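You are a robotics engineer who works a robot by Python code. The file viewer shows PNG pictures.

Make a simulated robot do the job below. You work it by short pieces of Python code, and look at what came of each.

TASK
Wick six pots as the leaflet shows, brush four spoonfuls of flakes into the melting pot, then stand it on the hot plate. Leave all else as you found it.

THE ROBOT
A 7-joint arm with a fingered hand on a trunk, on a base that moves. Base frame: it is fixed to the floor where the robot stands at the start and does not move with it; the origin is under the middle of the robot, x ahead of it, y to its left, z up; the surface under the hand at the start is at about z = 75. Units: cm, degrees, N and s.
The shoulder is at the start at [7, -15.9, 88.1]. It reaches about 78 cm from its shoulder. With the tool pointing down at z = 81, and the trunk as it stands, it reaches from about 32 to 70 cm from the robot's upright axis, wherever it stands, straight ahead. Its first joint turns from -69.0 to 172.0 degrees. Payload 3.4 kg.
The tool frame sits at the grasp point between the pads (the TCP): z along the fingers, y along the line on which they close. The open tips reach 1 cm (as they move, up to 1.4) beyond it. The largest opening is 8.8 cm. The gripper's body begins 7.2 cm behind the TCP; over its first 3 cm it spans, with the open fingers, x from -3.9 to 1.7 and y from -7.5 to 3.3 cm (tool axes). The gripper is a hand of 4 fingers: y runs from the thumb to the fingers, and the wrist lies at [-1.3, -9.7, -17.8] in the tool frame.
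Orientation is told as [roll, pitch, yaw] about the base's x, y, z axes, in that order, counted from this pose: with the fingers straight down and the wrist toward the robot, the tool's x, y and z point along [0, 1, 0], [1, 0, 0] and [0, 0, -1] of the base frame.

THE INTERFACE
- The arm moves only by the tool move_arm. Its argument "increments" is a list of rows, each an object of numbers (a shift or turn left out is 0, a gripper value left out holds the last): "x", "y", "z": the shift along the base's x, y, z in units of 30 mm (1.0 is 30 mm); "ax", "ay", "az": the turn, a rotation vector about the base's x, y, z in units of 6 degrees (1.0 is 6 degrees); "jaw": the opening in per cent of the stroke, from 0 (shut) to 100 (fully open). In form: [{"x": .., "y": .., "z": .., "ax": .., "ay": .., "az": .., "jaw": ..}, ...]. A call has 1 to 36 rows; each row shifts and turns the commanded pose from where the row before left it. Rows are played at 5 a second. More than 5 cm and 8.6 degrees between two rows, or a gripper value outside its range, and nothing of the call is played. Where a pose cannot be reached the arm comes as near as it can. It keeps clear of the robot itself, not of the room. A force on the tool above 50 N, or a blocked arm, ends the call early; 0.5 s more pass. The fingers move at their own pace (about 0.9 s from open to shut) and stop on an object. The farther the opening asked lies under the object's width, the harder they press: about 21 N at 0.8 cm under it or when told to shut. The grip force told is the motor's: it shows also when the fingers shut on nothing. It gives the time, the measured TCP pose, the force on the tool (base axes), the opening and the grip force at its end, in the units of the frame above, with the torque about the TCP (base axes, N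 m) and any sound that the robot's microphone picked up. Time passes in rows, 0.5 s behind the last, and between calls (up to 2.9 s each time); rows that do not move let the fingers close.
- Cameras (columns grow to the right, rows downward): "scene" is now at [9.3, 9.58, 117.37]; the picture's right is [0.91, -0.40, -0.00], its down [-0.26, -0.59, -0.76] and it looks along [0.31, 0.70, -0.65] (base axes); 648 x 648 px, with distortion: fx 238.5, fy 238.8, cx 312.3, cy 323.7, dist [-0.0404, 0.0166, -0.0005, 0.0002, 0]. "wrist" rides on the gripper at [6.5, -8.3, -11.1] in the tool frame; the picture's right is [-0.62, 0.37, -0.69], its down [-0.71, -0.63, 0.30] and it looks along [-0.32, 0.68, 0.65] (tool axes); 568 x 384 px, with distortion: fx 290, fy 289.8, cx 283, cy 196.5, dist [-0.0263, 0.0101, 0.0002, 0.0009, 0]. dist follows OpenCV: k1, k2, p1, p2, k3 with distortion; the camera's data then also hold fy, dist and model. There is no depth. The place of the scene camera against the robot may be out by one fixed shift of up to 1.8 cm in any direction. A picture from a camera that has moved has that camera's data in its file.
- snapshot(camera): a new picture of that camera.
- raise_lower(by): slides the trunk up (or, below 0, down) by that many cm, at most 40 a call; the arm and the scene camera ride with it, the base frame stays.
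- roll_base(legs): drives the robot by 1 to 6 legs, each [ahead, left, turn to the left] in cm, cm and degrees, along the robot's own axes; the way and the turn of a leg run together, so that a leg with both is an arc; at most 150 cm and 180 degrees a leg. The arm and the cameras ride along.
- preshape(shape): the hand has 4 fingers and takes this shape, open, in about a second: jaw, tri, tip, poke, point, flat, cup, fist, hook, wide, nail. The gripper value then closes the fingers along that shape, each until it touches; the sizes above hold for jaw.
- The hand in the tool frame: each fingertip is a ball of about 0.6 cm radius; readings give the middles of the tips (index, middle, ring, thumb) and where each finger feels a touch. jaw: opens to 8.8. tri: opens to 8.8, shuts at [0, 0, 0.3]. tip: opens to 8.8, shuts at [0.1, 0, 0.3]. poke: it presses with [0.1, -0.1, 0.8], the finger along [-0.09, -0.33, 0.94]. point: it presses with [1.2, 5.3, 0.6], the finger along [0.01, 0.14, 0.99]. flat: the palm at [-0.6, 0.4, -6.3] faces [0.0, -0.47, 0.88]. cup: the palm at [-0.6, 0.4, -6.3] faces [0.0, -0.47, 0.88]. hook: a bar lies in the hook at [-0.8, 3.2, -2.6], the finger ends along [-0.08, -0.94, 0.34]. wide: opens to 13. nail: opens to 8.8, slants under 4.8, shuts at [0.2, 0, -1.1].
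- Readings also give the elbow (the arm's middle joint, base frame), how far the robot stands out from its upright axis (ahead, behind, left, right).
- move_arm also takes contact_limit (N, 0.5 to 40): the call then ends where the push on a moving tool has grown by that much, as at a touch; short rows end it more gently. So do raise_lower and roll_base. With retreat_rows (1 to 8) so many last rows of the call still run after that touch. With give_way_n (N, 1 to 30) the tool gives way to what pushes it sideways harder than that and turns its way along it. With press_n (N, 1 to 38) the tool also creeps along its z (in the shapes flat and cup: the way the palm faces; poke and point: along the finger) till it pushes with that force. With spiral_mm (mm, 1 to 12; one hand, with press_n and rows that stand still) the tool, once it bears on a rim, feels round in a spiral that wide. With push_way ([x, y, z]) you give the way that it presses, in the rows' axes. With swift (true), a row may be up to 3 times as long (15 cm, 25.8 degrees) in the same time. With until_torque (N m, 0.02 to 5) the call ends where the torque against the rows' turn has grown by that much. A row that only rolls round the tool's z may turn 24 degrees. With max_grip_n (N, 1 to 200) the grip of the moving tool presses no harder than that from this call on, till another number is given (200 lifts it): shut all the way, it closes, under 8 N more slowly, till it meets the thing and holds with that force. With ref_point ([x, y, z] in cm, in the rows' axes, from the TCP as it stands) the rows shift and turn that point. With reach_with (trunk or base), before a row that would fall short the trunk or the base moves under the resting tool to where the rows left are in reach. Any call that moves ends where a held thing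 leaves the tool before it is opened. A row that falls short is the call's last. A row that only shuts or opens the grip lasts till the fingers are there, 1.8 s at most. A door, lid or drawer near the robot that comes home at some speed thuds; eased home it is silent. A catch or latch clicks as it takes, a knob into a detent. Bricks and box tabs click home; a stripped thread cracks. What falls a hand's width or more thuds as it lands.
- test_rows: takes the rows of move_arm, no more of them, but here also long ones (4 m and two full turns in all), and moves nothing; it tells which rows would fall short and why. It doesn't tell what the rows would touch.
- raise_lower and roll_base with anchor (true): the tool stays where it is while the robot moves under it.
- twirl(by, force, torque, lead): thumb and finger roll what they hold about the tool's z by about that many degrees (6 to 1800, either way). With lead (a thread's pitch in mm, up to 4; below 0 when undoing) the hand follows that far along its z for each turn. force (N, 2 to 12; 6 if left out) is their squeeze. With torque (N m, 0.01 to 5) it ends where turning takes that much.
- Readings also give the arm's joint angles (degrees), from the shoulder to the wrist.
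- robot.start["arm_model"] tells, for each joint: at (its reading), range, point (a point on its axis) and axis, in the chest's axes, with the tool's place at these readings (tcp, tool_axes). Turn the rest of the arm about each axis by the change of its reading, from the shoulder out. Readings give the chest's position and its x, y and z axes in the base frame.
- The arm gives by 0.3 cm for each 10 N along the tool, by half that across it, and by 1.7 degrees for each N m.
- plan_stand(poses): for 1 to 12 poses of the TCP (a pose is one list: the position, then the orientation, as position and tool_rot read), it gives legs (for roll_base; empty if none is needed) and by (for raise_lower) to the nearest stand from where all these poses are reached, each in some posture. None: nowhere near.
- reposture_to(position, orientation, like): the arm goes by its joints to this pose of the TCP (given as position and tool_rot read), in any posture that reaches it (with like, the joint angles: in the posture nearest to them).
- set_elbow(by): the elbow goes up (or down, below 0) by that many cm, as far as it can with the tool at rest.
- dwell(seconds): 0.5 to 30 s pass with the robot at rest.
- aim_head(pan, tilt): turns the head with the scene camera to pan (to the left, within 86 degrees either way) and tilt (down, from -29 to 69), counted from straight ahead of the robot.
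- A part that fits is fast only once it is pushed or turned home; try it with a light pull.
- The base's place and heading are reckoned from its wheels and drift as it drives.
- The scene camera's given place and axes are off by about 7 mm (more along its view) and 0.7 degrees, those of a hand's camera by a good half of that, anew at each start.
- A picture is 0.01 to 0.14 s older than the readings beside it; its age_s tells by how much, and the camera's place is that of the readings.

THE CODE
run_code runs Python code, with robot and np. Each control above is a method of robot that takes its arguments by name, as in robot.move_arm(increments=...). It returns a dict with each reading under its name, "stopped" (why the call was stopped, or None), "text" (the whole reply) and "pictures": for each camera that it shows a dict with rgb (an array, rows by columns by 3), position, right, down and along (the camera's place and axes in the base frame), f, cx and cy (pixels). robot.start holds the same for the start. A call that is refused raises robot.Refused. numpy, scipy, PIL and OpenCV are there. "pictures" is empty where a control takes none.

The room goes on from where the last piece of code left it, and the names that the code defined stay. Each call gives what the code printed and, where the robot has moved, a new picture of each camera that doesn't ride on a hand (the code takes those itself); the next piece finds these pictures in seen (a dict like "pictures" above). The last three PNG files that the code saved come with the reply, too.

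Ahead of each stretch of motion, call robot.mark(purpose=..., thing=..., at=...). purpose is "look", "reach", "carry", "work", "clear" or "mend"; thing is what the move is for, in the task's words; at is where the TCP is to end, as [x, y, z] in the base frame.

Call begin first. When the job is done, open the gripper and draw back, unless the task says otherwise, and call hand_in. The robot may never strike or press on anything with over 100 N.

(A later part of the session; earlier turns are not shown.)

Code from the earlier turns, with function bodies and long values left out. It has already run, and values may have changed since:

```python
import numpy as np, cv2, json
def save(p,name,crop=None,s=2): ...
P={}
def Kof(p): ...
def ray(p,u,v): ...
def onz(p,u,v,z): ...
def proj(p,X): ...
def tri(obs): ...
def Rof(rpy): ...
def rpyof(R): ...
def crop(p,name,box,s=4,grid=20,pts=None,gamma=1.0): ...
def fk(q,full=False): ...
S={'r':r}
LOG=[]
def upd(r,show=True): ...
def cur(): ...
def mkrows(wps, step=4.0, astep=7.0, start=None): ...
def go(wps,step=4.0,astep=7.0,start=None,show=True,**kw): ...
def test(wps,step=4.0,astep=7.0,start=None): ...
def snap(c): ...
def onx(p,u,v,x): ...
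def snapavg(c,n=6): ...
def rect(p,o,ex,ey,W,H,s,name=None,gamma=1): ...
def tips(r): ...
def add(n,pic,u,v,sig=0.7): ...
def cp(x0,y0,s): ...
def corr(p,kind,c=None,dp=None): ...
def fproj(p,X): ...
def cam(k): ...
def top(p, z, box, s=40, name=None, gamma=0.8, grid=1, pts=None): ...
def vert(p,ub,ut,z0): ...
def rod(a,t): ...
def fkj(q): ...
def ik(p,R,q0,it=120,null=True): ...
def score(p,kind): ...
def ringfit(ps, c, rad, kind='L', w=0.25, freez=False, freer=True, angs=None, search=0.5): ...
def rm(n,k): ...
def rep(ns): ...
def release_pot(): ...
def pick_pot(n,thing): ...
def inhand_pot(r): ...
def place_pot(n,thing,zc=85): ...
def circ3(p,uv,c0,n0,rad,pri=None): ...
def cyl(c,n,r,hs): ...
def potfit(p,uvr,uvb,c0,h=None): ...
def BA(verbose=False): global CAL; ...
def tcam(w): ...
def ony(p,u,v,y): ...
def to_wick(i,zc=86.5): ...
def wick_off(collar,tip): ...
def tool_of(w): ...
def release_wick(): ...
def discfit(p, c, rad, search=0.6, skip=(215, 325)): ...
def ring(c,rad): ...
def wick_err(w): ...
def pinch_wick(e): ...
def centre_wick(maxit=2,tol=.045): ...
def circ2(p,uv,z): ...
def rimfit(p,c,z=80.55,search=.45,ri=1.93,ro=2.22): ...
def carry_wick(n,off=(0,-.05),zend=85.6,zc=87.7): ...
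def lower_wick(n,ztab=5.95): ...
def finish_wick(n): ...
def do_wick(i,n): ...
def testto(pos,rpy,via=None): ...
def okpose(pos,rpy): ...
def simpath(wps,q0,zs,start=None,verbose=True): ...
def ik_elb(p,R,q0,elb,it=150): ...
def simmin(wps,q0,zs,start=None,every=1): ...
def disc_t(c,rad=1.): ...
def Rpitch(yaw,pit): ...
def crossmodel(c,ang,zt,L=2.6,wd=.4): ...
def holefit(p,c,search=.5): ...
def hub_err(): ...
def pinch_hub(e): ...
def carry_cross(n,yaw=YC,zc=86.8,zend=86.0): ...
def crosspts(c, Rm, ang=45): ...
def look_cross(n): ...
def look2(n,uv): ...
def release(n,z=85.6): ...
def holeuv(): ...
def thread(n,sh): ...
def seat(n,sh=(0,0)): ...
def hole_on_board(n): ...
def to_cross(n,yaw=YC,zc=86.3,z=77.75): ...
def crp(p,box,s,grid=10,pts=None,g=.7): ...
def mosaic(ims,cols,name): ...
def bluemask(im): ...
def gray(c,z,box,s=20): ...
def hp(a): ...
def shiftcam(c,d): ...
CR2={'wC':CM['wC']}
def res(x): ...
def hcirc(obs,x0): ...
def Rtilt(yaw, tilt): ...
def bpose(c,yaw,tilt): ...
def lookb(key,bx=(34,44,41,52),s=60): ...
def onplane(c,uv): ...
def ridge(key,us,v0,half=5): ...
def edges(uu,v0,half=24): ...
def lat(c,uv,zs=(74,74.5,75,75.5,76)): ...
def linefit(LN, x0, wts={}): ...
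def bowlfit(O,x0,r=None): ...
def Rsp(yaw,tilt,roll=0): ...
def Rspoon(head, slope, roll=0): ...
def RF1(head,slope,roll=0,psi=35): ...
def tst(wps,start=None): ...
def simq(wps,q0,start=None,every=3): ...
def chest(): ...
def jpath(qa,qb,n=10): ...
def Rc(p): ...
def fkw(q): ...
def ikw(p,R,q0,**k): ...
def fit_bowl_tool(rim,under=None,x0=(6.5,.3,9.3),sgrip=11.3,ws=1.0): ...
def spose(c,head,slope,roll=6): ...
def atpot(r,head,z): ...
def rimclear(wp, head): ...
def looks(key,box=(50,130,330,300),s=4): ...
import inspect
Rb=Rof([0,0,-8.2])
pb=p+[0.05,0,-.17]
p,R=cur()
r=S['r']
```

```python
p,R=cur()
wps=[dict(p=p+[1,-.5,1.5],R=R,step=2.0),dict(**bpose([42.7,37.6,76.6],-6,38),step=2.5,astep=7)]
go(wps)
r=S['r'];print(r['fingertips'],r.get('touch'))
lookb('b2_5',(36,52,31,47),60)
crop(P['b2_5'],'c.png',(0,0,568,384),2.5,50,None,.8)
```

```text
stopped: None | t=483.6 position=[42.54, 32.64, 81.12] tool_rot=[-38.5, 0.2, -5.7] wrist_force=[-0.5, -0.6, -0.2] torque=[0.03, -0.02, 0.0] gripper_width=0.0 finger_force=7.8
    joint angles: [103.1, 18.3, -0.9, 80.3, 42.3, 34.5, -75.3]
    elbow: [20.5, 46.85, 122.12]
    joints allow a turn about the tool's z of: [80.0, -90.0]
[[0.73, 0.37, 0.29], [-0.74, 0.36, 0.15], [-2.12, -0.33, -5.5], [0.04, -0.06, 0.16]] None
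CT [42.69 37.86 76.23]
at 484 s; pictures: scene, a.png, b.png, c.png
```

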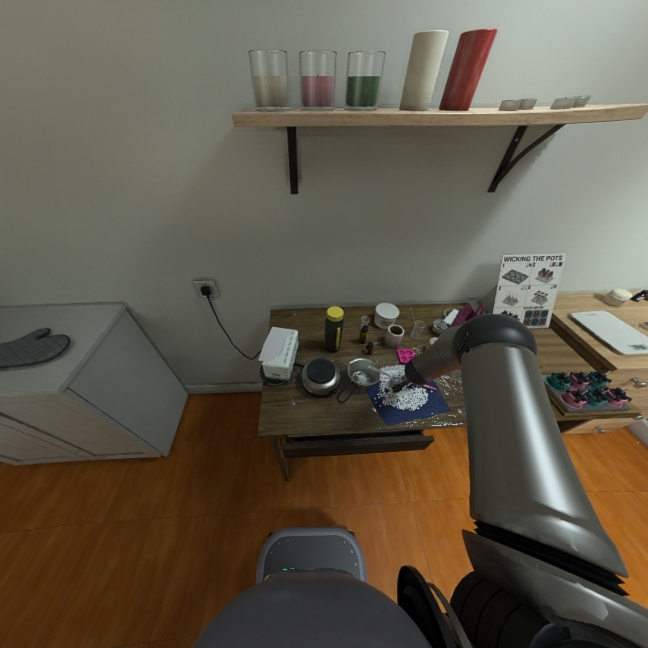

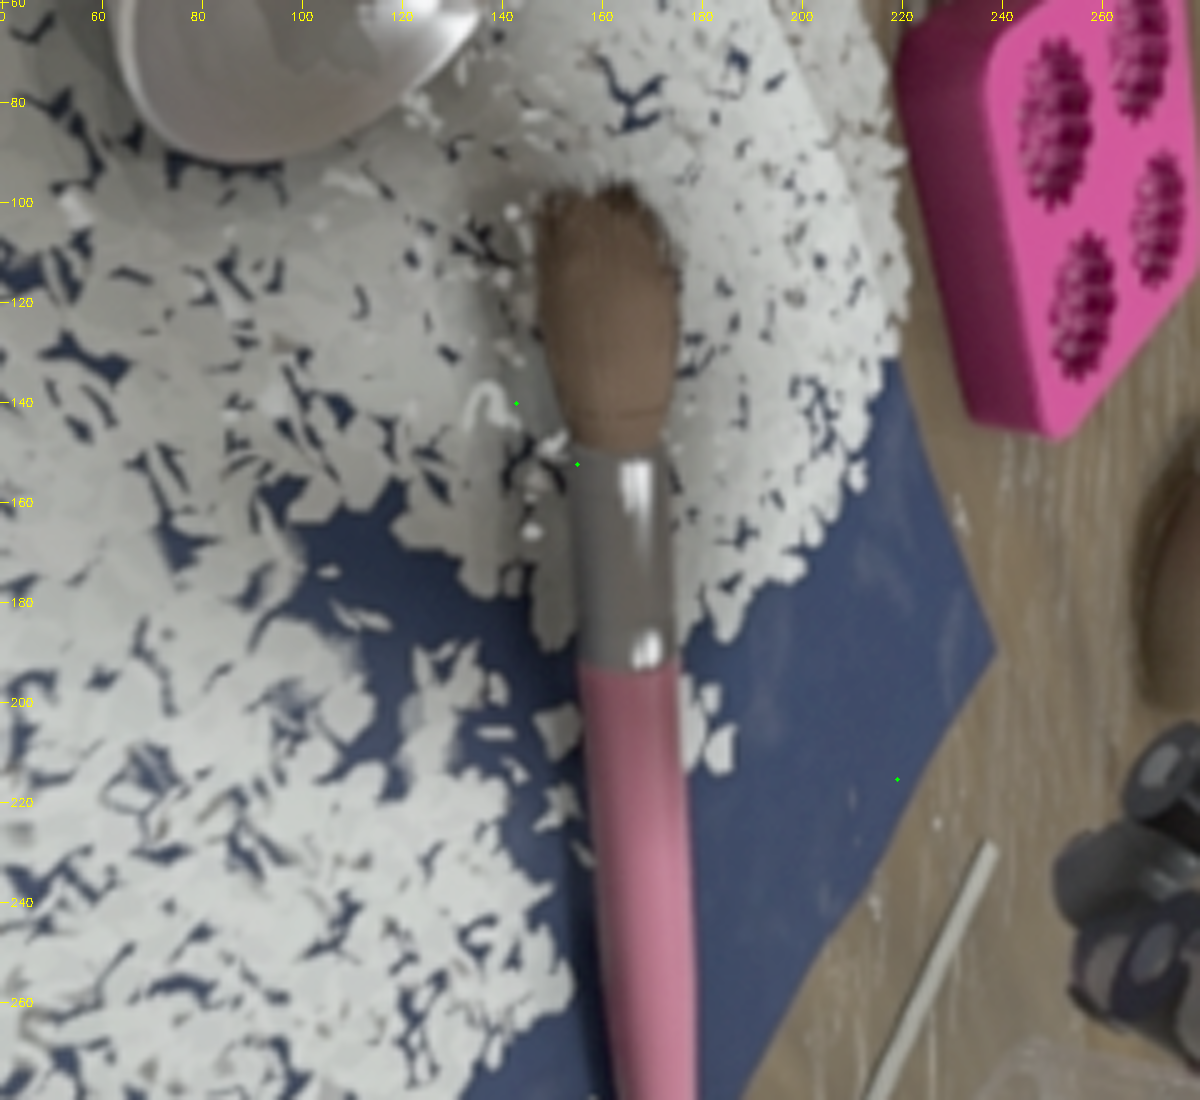

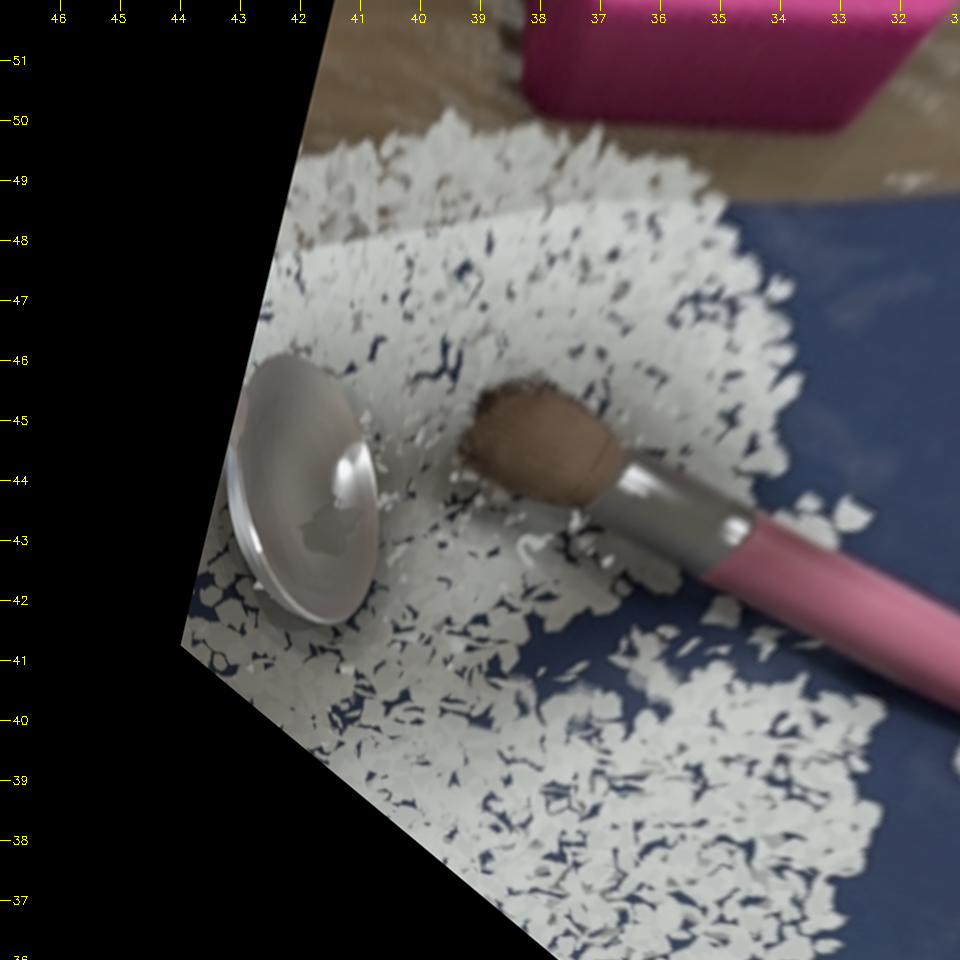

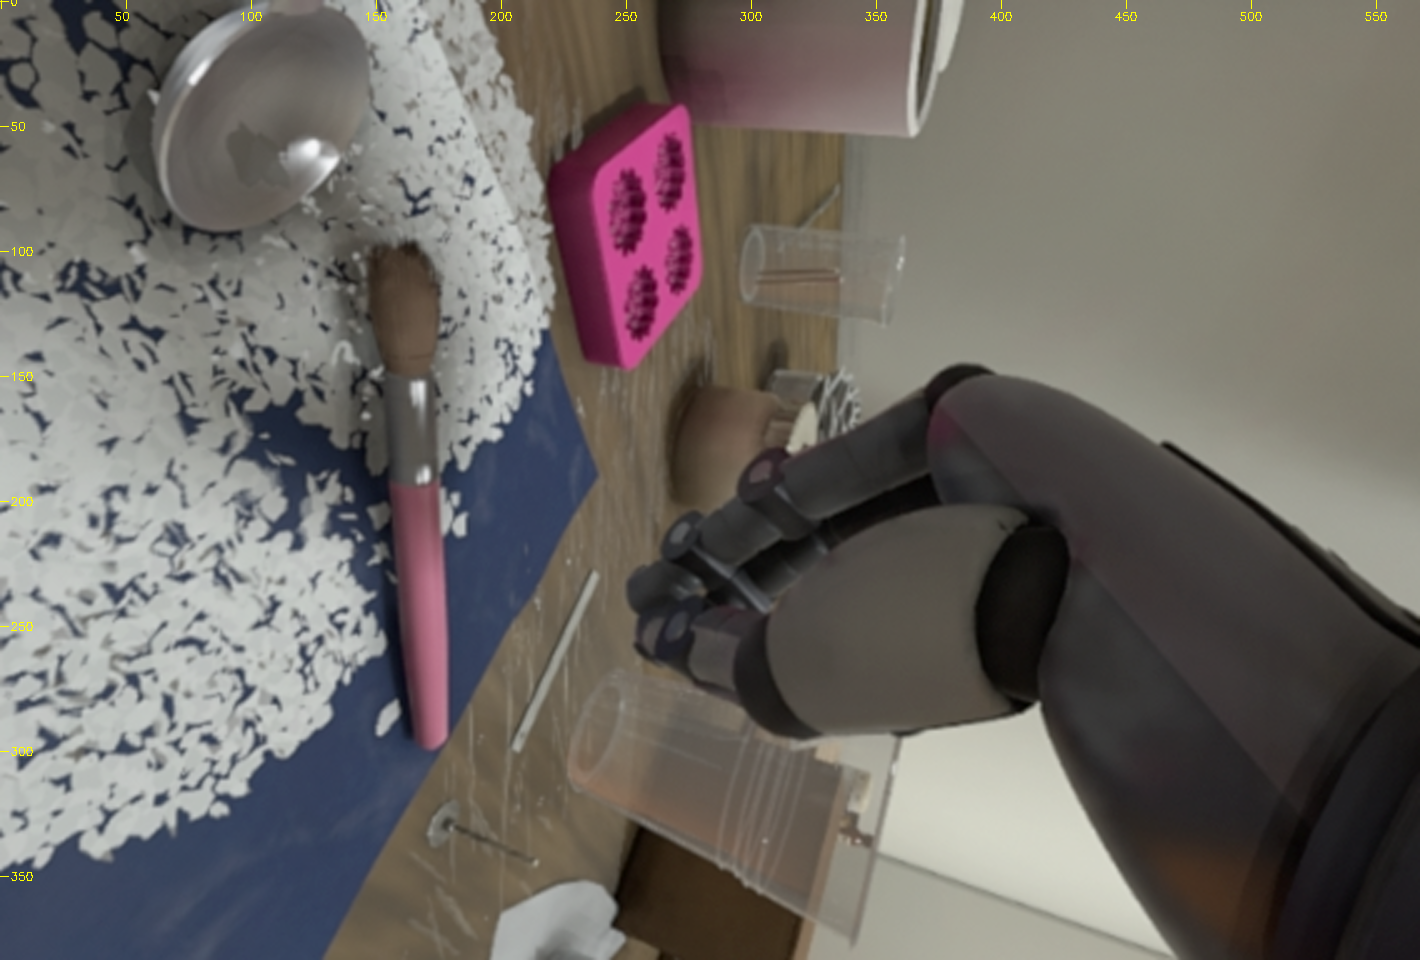

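```python
for i,l in enumerate(LOG):
    if l.get('shape')=='tri' and l['t']>300:
        print(i,l['t'],l['position'],l['tool_rot'],l['gripper_width'],l['finger_force'],l.get('mean force'),'\n      ',[l['fingertips'][k] for k in(0,1,3)],l.get('touch'))
c=CR2['b2_5']
top(c,75.55,(34,50,24,42),60,'a.png',.8,grid=1)
```

```text
173 369.1 [37.51, 52.76, 97.12] [-0.1, -0.3, -3.9] 8.04 0.1 None 
       [[0.71, 4.71, 0.27], [-0.79, 4.58, 0.4], [-0.08, -4.92, 0.26]] None
174 371.4 [34.93, 38.39, 78.22] [0.2, -0.1, -15.1] 2.45 0.1 None 
       [[0.7, 1.78, 0.43], [-0.81, 1.89, 0.33], [-0.01, -1.79, 0.17]] None
175 373.3 [34.87, 38.77, 76.08] [0.2, -0.2, -15.1] 2.46 0.2 None 
       [[0.63, 1.83, 0.28], [-0.81, 1.85, 0.27], [-0.03, -1.89, 0.19]] None
176 374.4 [34.92, 38.77, 76.11] [0.3, -0.4, -15.0] 0.83 0.0 [0.19, -0.52, 3.03] 
       [[0.69, 0.89, 0.4], [-0.82, 0.98, 0.31], [-0.01, -1.24, 0.32]] None
177 378.3 [34.87, 38.77, 76.12] [0.3, -0.3, -15.0] 0.21 6.0 [0.25, 0.07, 3.27] 
       [[0.71, 0.59, 0.39], [-0.58, 0.71, 0.28], [0.0, -0.95, 0.28]] [[0.77, 0.17, 0.57], [-0.64, 0.25, 0.33], None, [-0.02, -0.57, 0.41]]
178 384.0 [38.11, 39.82, 81.13] [-30.4, 0.2, -43.3] 0.19 5.9 None 
       [[0.71, 0.59, 0.39], [-0.58, 0.71, 0.28], [0.0, -0.95, 0.28]] [[0.79, 0.22, 0.51], [-0.72, 0.32, 0.53], None, [0.0, -0.65, 0.35]]
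179 387.2 [34.75, 43.35, 79.92] [-30.0, -0.2, -43.1] 0.19 6.7 None 
       [[0.71, 0.59, 0.39], [-0.58, 0.71, 0.28], [0.0, -0.95, 0.28]] [[0.86, 0.17, 0.5], [-0.68, 0.27, 0.47], None, [-0.01, -0.6, 0.38]]
180 391.3 [35.8, 41.35, 79.05] [-30.1, 0.0, -42.6] 0.18 5.4 None 
       [[0.71, 0.59, 0.39], [-0.7, 0.63, 0.22], [0.0, -0.95, 0.28]] [[0.76, 0.18, 0.52], [-0.74, 0.25, 0.56], None, [0.16, -0.62, 0.55]]
181 394.9 [31.66, 45.41, 79.24] [-30.0, 0.1, -43.1] 0.18 5.3 None 
       [[0.71, 0.59, 0.39], [-0.7, 0.63, 0.22], [0.0, -0.95, 0.28]] [[0.82, 0.16, 0.57], [-0.67, 0.37, 0.49], None, [0.04, -0.54, 0.51]]
182 399.7 [30.59, 46.23, 79.4] [-30.0, 0.0, -43.0] 0.17 6.1 None 
       [[0.71, 0.59, 0.39], [-0.7, 0.63, 0.22], [0.0, -0.95, 0.28]] [[0.79, 0.24, 0.48], [-0.68, 0.31, 0.58], None, [-0.04, -0.62, 0.55]]
183 407.0 [33.21, 39.13, 77.0] [0.3, 0.3, -14.8] 0.27 4.8 None 
       [[0.83, 0.45, 0.25], [-0.8, 0.63, 0.3], [0.06, -0.97, 0.2]] [[0.76, 0.16, 0.5], [-0.82, 0.18, 0.48], None, [0.13, -0.55, 0.45]]
184 407.9 [33.04, 39.08, 76.19] [-0.2, -0.2, -15.4] 0.21 5.0 None 
       [[0.83, 0.45, 0.25], [-0.8, 0.63, 0.3], [-0.02, -1.01, 0.36]] [[0.69, 0.2, 0.45], [-0.82, 0.28, 0.54], None, [0.01, -0.64, 0.5]]
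185 410.4 [33.04, 39.08, 76.15] [-0.2, -0.2, -15.4] 2.07 0.0 [0.08, 0.01, 0.75] 
       [[0.8, 1.72, 0.3], [-0.8, 1.72, 0.29], [0.07, -1.74, 0.31]] None
186 413.7 [29.74, 56.4, 78.59] [0.1, -0.2, 37.1] 2.11 0.1 None 
       [[0.8, 1.72, 0.3], [-0.8, 1.72, 0.29], [0.07, -1.74, 0.31]] None
187 415.0 [29.7, 56.45, 76.33] [0.2, -0.2, 36.9] 2.11 0.1 None 
       [[0.8, 1.72, 0.3], [-0.8, 1.72, 0.29], [0.07, -1.74, 0.31]] None
188 416.7 [29.73, 56.39, 76.18] [0.2, -0.2, 36.9] 0.09 4.1 [0.11, -0.16, 0.39] 
       [[0.74, 0.5, 0.28], [-0.76, 0.6, 0.3], [-0.02, -0.57, 0.21]] [[0.68, 0.04, 0.19], [-0.82, 0.25, 0.0], None, [0.15, -0.1, 0.31]]
189 418.5 [29.73, 56.39, 76.17] [0.2, -0.2, 36.9] 2.26 0.1 [-0.1, -0.1, -0.17] 
       [[0.8, 1.65, 0.27], [-0.7, 1.66, 0.32], [0.05, -1.81, 0.16]] None
190 419.6 [29.59, 56.3, 79.21] [0.2, -0.2, 36.9] 2.28 0.0 None 
       [[0.8, 1.65, 0.27], [-0.7, 1.66, 0.32], [0.05, -1.81, 0.16]] None
194 424.4 [24.63, 58.72, 77.7] [-16.4, -2.6, 61.5] 7.97 0.0 None 
       [[0.69, 4.64, 0.35], [-0.87, 4.58, 0.43], [0.16, -4.85, 0.17]] None
195 425.7 [24.96, 58.69, 76.37] [-16.4, -2.6, 61.5] 3.18 0.0 None 
       [[0.8, 2.11, 0.29], [-0.73, 2.13, 0.27], [0.03, -2.21, 0.21]] None
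196 427.0 [25.31, 58.69, 74.81] [-17.7, -6.8, 63.1] 2.97 0.0 None 
       [[0.67, 1.95, 0.32], [-0.86, 1.93, 0.37], [-0.05, -2.04, 0.19]] None
197 429.2 [25.3, 58.7, 74.82] [-17.7, -6.8, 63.2] 0.65 2.7 [-0.25, 0.03, 0.17] 
       [[0.6, 0.74, 0.24], [-0.84, 0.63, 0.28], [0.0, -0.82, 0.2]] None
198 430.4 [25.21, 58.78, 75.3] [-17.7, -6.9, 63.2] 0.13 3.3 None 
       [[0.73, 0.45, 0.27], [-0.82, 0.4, 0.26], [0.1, -0.64, 0.29]] None
199 432.0 [23.41, 58.72, 81.91] [-17.7, -6.9, 63.2] 2.41 0.0 None 
       [[0.74, 1.77, 0.34], [-0.76, 1.73, 0.31], [-0.05, -1.93, 0.27]] None
200 433.6 [16.48, 67.32, 82.02] [-17.6, -6.8, 63.1] 2.41 0.1 None 
       [[0.74, 1.77, 0.34], [-0.76, 1.73, 0.31], [-0.05, -1.93, 0.27]] None
201 437.6 [18.38, 56.62, 76.77] [165.4, 70.3, -6.2] 2.45 0.0 None 
       [[0.74, 1.77, 0.34], [-0.76, 1.73, 0.31], [-0.05, -1.93, 0.27]] None
211 461.8 [32.82, 39.08, 82.4] [0.3, 0.0, -8.6] 8.02 0.0 None 
       [[0.65, 4.89, 0.25], [-0.89, 4.52, 0.33], [0.02, -4.82, 0.27]] None
212 463.3 [32.92, 39.01, 78.01] [-0.1, 0.0, -8.6] 2.48 4.0 None 
       [[0.67, 1.74, 0.38], [-0.74, 1.77, 0.27], [0.07, -1.62, 0.2]] None
213 466.4 [32.76, 39.02, 76.22] [-0.1, 0.0, -8.6] 1.88 0.2 None 
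       [[0.7, 1.38, 0.34], [-0.69, 1.51, 0.27], [-0.07, -1.52, 0.21]] None
214 468.4 [32.72, 39.11, 76.35] [0.0, 0.0, -8.6] 0.46 5.6 [0.08, 0.22, 0.95] 
       [[0.7, 0.5, 0.35], [-0.85, 0.45, 0.31], [-0.02, -0.84, 0.21]] [[0.68, 0.17, 0.5], [-0.88, 0.17, 0.49], None, [0.0, -0.64, 0.43]]
215 470.5 [32.78, 38.94, 77.65] [-0.1, -0.1, -8.7] 0.0 5.7 None 
       [[0.68, 0.29, 0.41], [-0.71, 0.29, 0.37], [0.02, -0.59, 0.28]] None
216 472.8 [32.63, 39.02, 76.18] [0.0, 0.0, 0.0] 1.35 0.0 [0.34, -0.19, -0.04] 
       [[0.68, 1.29, 0.36], [-0.67, 1.22, 0.29], [-0.03, -1.38, 0.34]] None
217 478.4 [32.63, 39.09, 76.02] [0.2, 0.0, -8.2] 0.0 8.2 [-0.3, 0.09, 2.87] 
       [[0.86, 0.72, 0.41], [-0.64, 0.71, 0.34], [-0.01, -0.97, 0.26]] [[0.81, 0.34, 0.44], [-0.68, 0.36, 0.48], None, [0.0, -0.49, 0.48]]
218 480.0 [32.57, 38.97, 77.0] [0.2, 0.0, -8.1] 0.0 8.1 None 
       [[0.86, 0.72, 0.41], [-0.75, 0.78, 0.43], [-0.01, -0.97, 0.26]] [[0.89, 0.35, 0.52], [-0.7, 0.38, 0.5], None, [0.04, -0.55, 0.5]]
219 483.6 [42.54, 32.64, 81.12] [-38.5, 0.2, -5.7] 0.0 7.8 None 
       [[0.73, 0.37, 0.29], [-0.74, 0.36, 0.15], [0.04, -0.06, 0.16]] None
at 484 s; pictures: a.png
```

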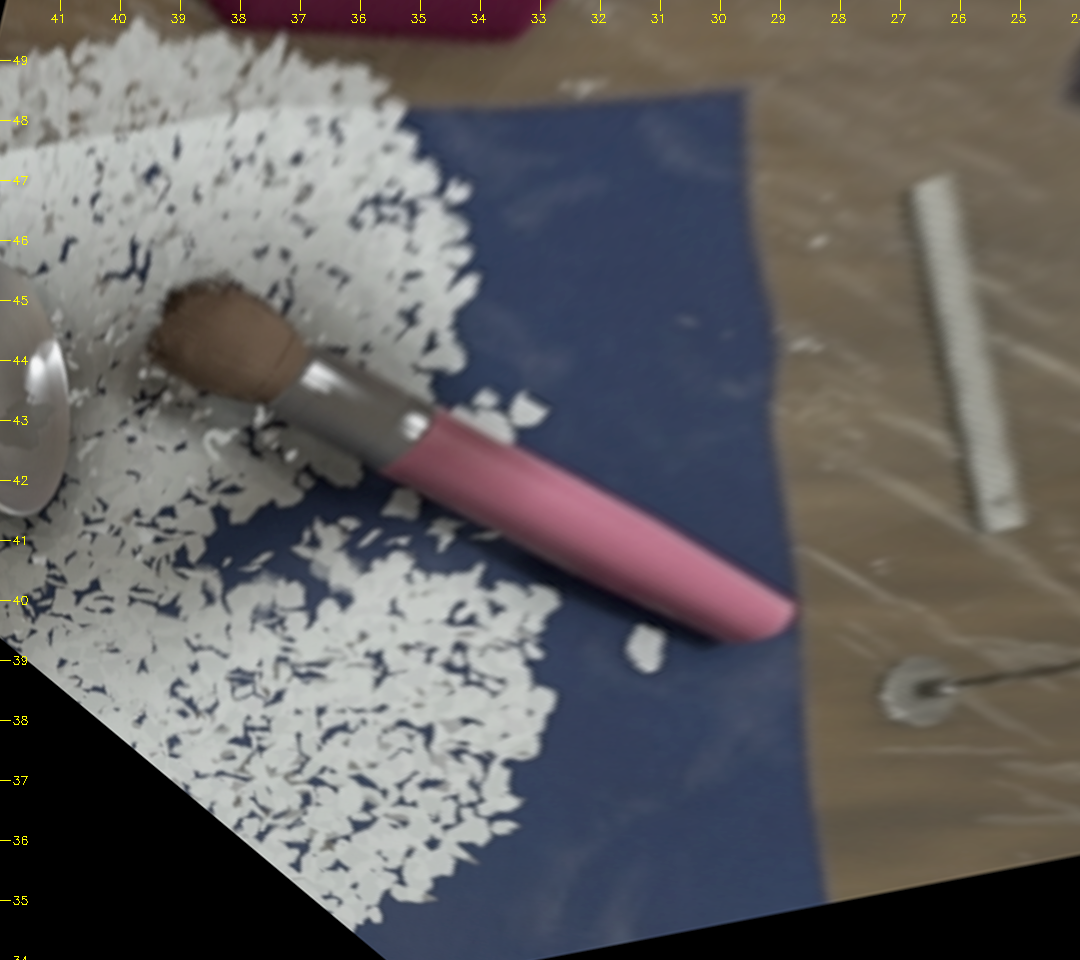

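```python
robot.mark(purpose='mend',thing='brush',at=[41.3,32.4,74.8])
upd(robot.preshape(shape='nail'),False);print(S['r']['fingertips'])
Rb=Rof([0,0,-25.5])
go([dict(p=[41.3,32.4,78.2],R=Rb,jaw=24,step=2.5)])
r=S['r'];print(r['fingertips'],r.get('touch'))
w=snapavg('wrist',3);P['n1']=w;CR2['n1']=corr(w,'w');print(tool_of(w)[0])
crop(w,'b.png',(100,80,400,340),4,20,None,.7)
top(CR2['n1'],75.55,(34,50,24,42),60,'a.png',.8,grid=1)
```

```text
[[0.16, 4.74, 0.22], [-0.71, -0.5, -3.73], [-2.01, -0.53, -4.78], [0.03, -4.61, 0.16]]
stopped: None | t=487.3 position=[41.42, 32.26, 78.41] tool_rot=[0.1, 0.1, -26.0] wrist_force=[-0.1, 0.1, 0.0] torque=[-0.01, -0.03, 0.0] gripper_width=2.15 finger_force=0.1
    joint angles: [101.4, 41.9, 13.7, 75.8, 34.5, 15.4, -57.3]
    elbow: [15.07, 37.7, 120.35]
    joints allow a turn about the tool's z of: [90.0, -70.0]
[[0.21, 1.69, -1.07], [-0.72, -0.36, -3.98], [-2.22, -0.74, -4.61], [0.25, -1.73, -1.22]] None
[41.39 32.33 78.39]
at 488 s; pictures: scene, b.png, a.png
```

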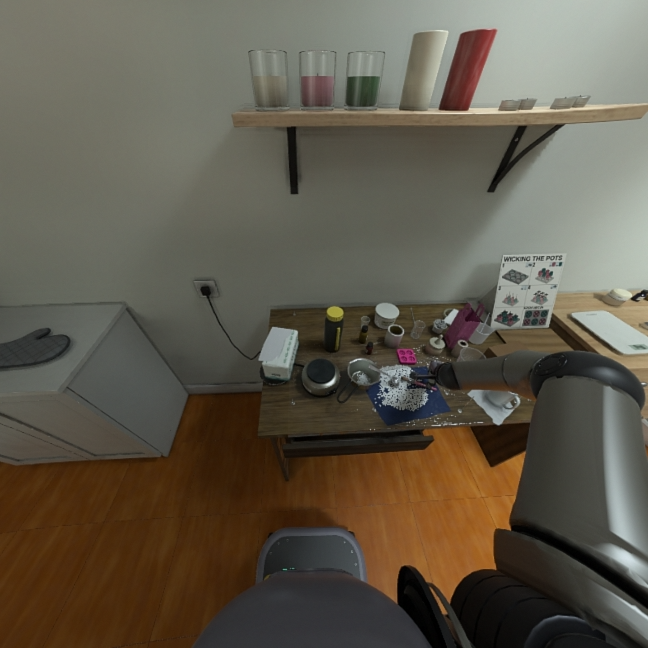

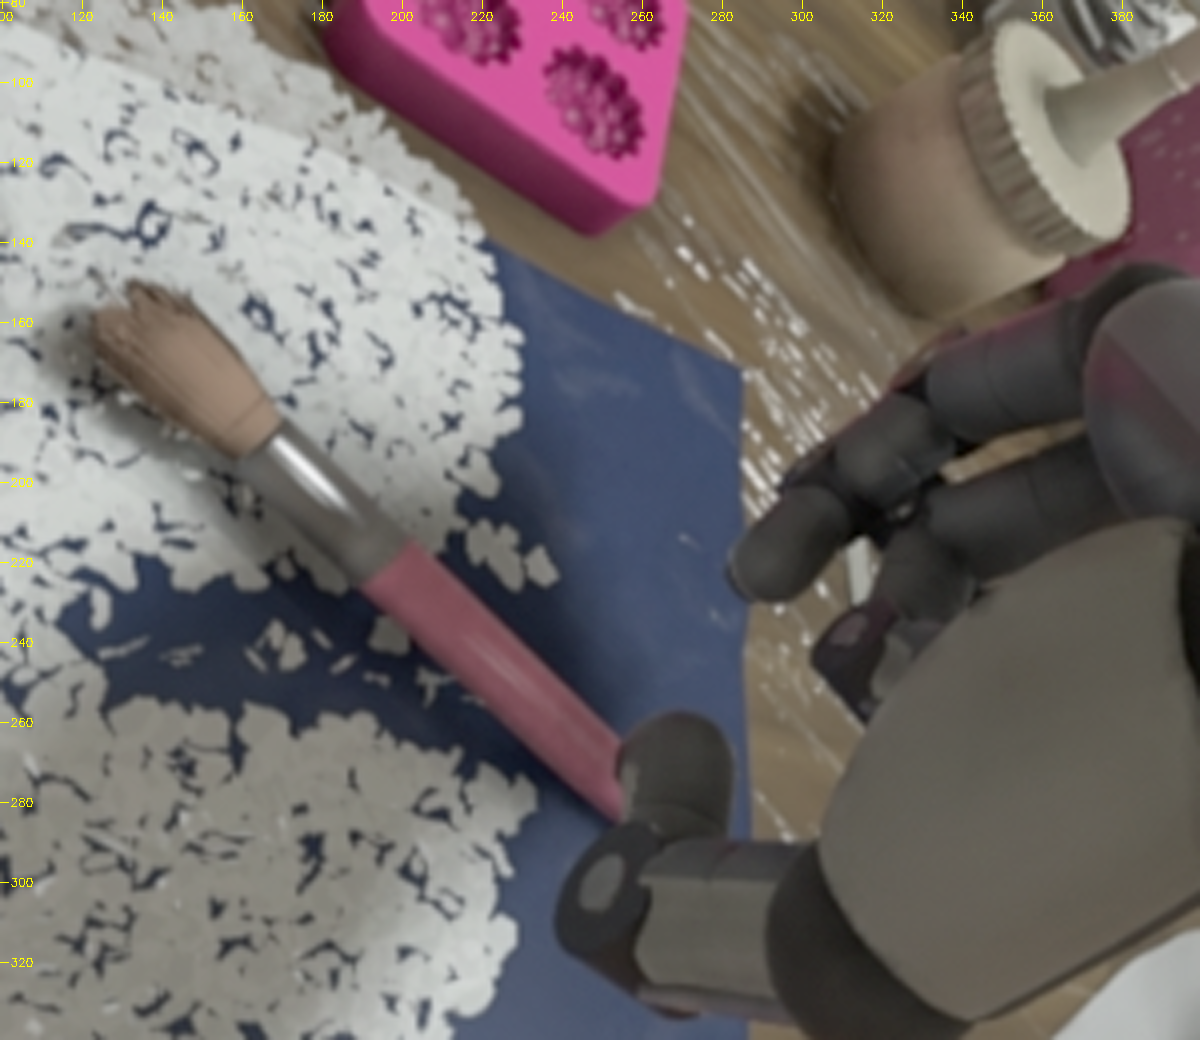

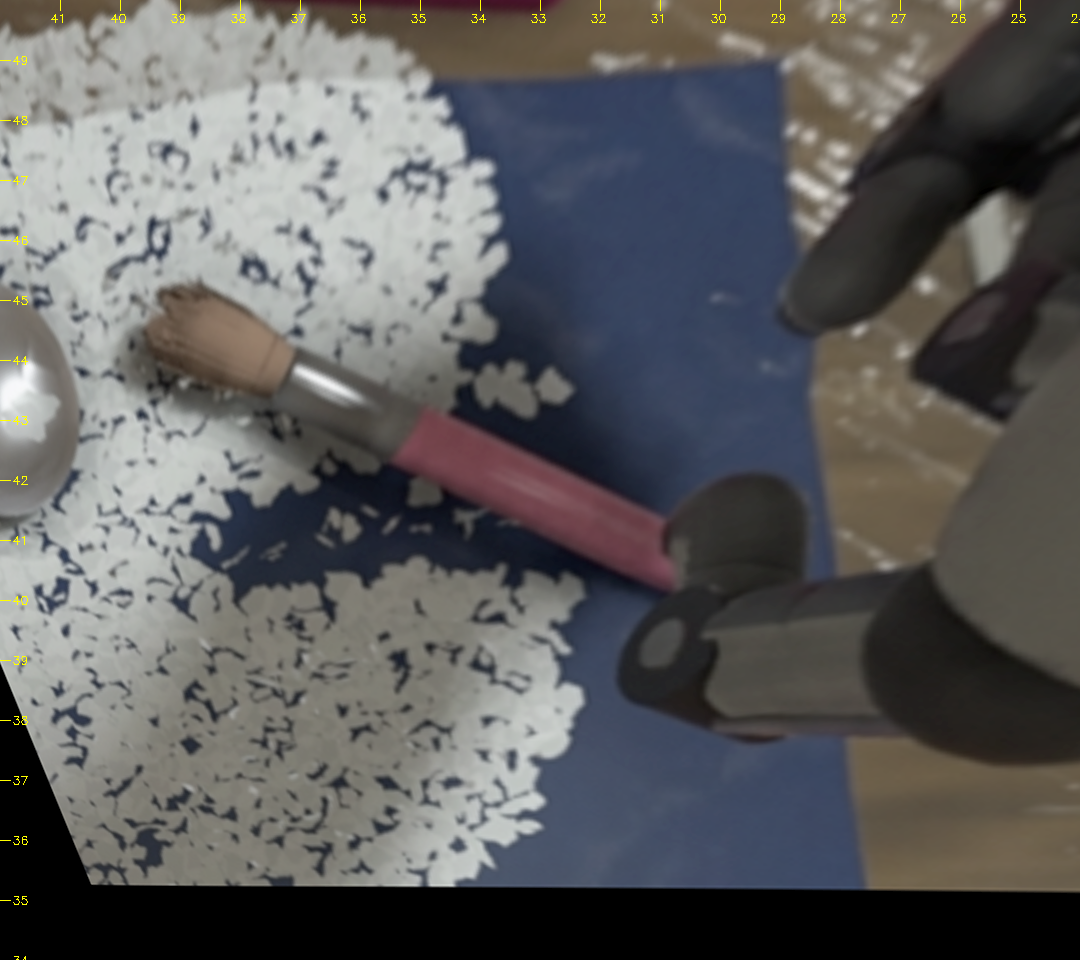

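```python
p,R=cur()
go([dict(p=[p[0],p[1],75.4],R=R,jaw=22,step=1.5),dict(p=[p[0],p[1],74.85],R=R,jaw=22,step=.25),dict(p=[p[0],p[1],74.85],R=R,jaw=22,n=2)])
r=S['r'];print(r['fingertips'],r.get('touch'))
w=snapavg('wrist',3);P['n2']=w;CR2['n2']=corr(w,'w');print(tool_of(w)[0])
crop(w,'b.png',(120,100,360,340),5,20,None,.6)
```

```text
stopped: None | t=492.6 position=[41.53, 32.33, 74.85] tool_rot=[0.1, 0.1, -26.0] wrist_force=[-0.6, 0.2, 0.0] torque=[0.0, 0.01, 0.03] gripper_width=1.95 finger_force=0.1
    mean force: [0.12, -0.19, 0.18]
    joint angles: [92.2, 41.4, 19.4, 69.0, 30.5, 14.9, -54.7]
    elbow: [15.6, 37.76, 116.85]
    joints allow a turn about the tool's z of: [80.0, -60.0]
[[0.21, 1.69, -1.07], [-0.65, -0.33, -3.91], [-2.16, -0.61, -4.58], [0.16, -1.61, -1.18]] None
[41.5  32.27 74.8 ]
at 493 s; pictures: scene, b.png
```

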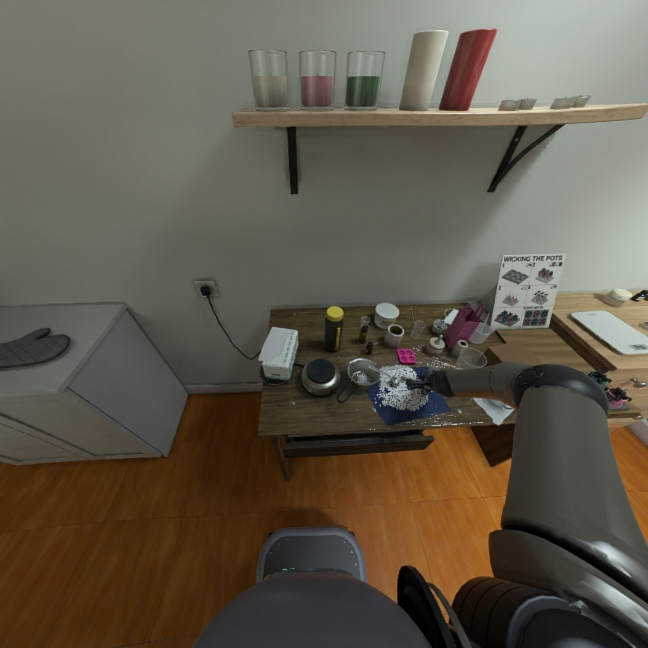

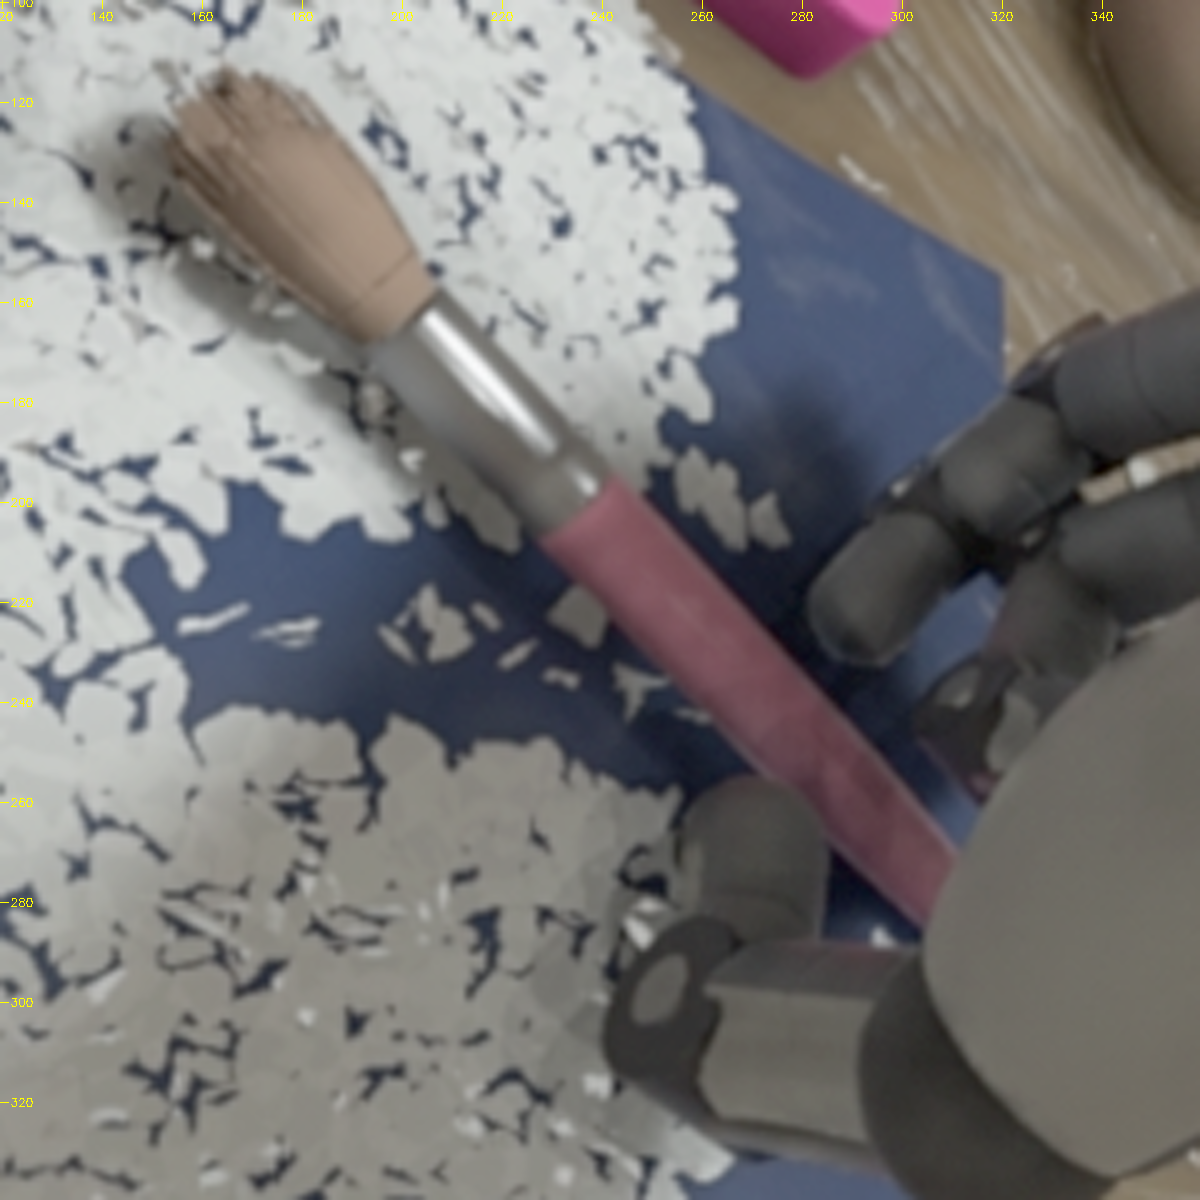

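```python
def still(n=3,**kw): return upd(robot.move_arm(increments=[{}]*n,**kw),False)
for dz in (.25,.12,.12):
    r=upd(robot.move_arm(increments=[dict(z=-dz/3),dict(z=0),dict(z=0),dict(z=0)]),False)
    print(r['position'],r.get('mean force'),r.get('touch'),[r['fingertips'][k] for k in (0,3)])
    if r['mean force'][2]>0.9: break
```

```text
[41.25, 32.39, 74.66] [-0.06, -0.06, 0.8] None [[0.21, 1.69, -1.07], [0.16, -1.61, -1.18]]
[41.42, 32.38, 74.7] [0.0, -0.33, 2.7] None [[0.21, 1.69, -1.07], [0.13, -1.72, -1.15]]
at 499 s; pictures: scene
```

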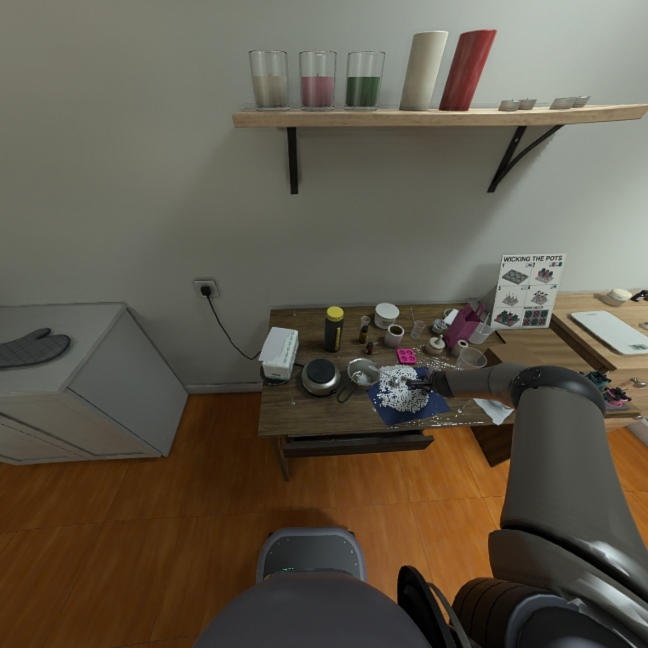

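```python
r=upd(robot.move_arm(increments=[dict(z=.12/3),dict(jaw=0),dict(z=0),dict(z=0),dict(z=0)],max_grip_n=6))
print(r['fingertips'])
w=snapavg('wrist',3);P['n3']=w;CR2['n3']=corr(w,'w');print(tool_of(w)[0])
crop(w,'b.png',(120,100,360,340),5,20,None,.6)
```

```text
stopped: None | t=503.5 position=[41.23, 32.4, 74.6] tool_rot=[0.1, 0.1, -26.0] wrist_force=[-0.6, -0.5, 1.0] torque=[0.03, -0.05, 0.0] gripper_width=0.44 finger_force=6.1
    mean force: [0.07, -0.06, 0.86]
    touch: [[0.3, 0.36, -1.12], -, -, [0.26, -0.66, -1.11]]
    joint angles: [91.6, 41.4, 19.9, 68.7, 30.1, 15.0, -54.4]
    elbow: [15.55, 38.03, 116.69]
    joints allow a turn about the tool's z of: [80.0, -60.0]
[[0.3, 0.64, -1.05], [-0.79, -0.25, -4.62], [-2.11, -0.59, -5.09], [0.3, -1.05, -1.23]]
[41.32 32.42 74.63]
at 504 s; pictures: scene, b.png
```

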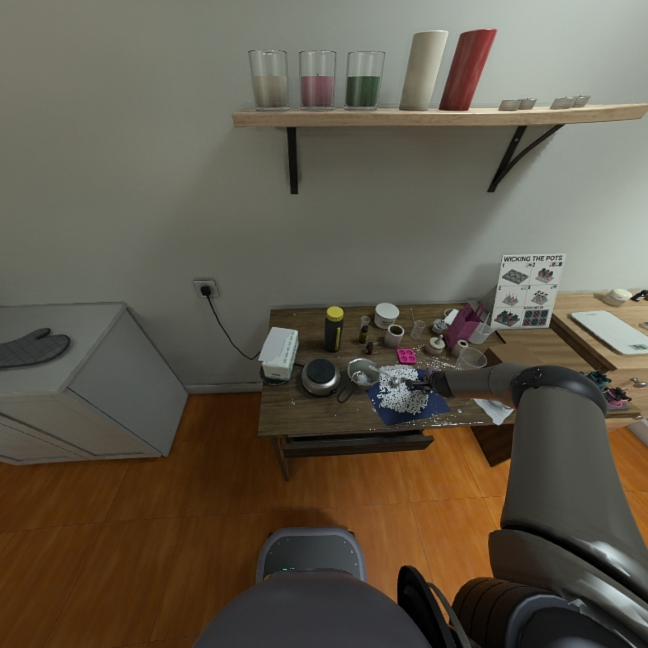

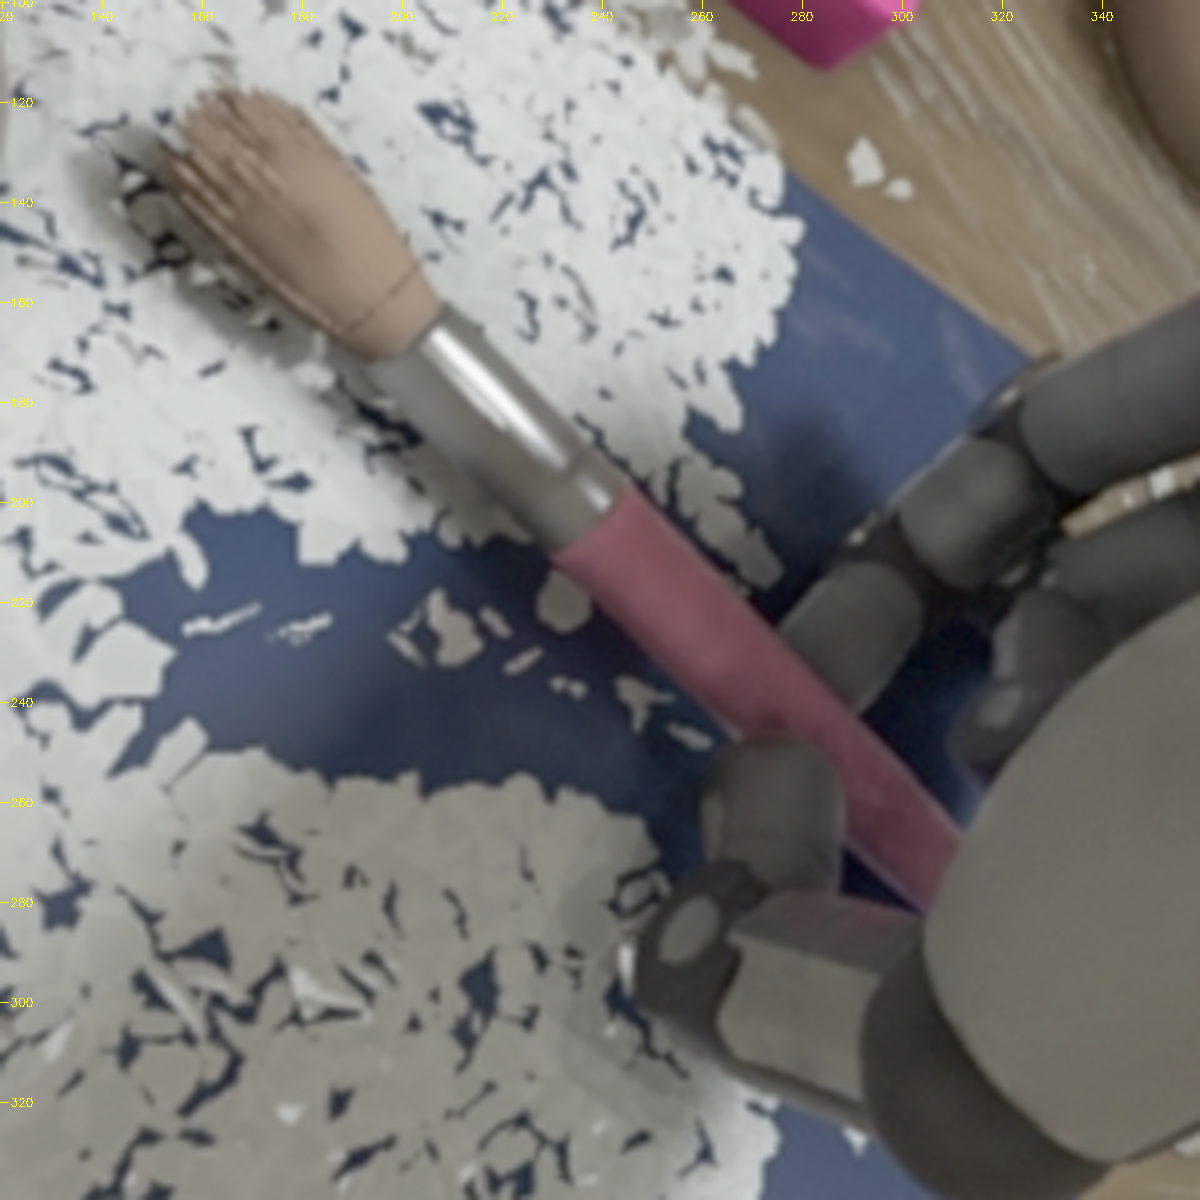

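```python
p,R=cur()
robot.mark(purpose='carry',thing='brush',at=[42.5,33,79.5])
go([dict(p=p+[0,0,1.6],R=R,step=.55)])
r=S['r'];print(r['fingertips'])
w=snapavg('wrist',3);P['n4']=w;CR2['n4']=corr(w,'w');print(tool_of(w)[0])
crop(w,'a.png',(120,90,360,330),5,20,None,.6)
crop(w,'b.png',(0,0,568,384),2.5,50,None,.8)
for k in('n3','n4'):
  t=tcam(P[k])
  for px in [(160,124),(168,134),(200,167),(238,204)]:
    print(k,px,onz(t,*px,-1.15))
top(CR2['n4'],75.2,(34,52,26,48),50,'c.png',.8,grid=1)
```

```text
stopped: None | t=505.3 position=[41.4, 32.33, 76.14] tool_rot=[0.1, 0.1, -26.0] wrist_force=[-0.6, -0.2, -0.3] torque=[-0.04, -0.01, 0.01] gripper_width=0.4 finger_force=6.0
    touch: [[0.29, 0.3, -1.17], -, -, [0.22, -0.68, -1.08]]
    joint angles: [95.7, 41.8, 17.3, 71.9, 31.4, 15.3, -55.1]
    elbow: [15.33, 37.54, 118.23]
    joints allow a turn about the tool's z of: [80.0, -70.0]
[[0.3, 0.58, -1.05], [-0.67, -0.21, -4.91], [-2.16, -0.39, -5.51], [0.3, -1.05, -1.23]]
[41.37 32.3  76.02]
n3 (160, 124) [ 7.65 -0.42 -1.15]
n3 (168, 134) [ 7.17 -0.47 -1.15]
n3 (200, 167) [ 5.39 -0.44 -1.15]
n3 (238, 204) [ 3.1  -0.32 -1.15]
n4 (160, 124) [ 7.65 -0.42 -1.15]
n4 (168, 134) [ 7.17 -0.47 -1.15]
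n4 (200, 167) [ 5.39 -0.44 -1.15]
n4 (238, 204) [ 3.1  -0.32 -1.15]
at 506 s; pictures: scene, a.png, b.png, c.png
```

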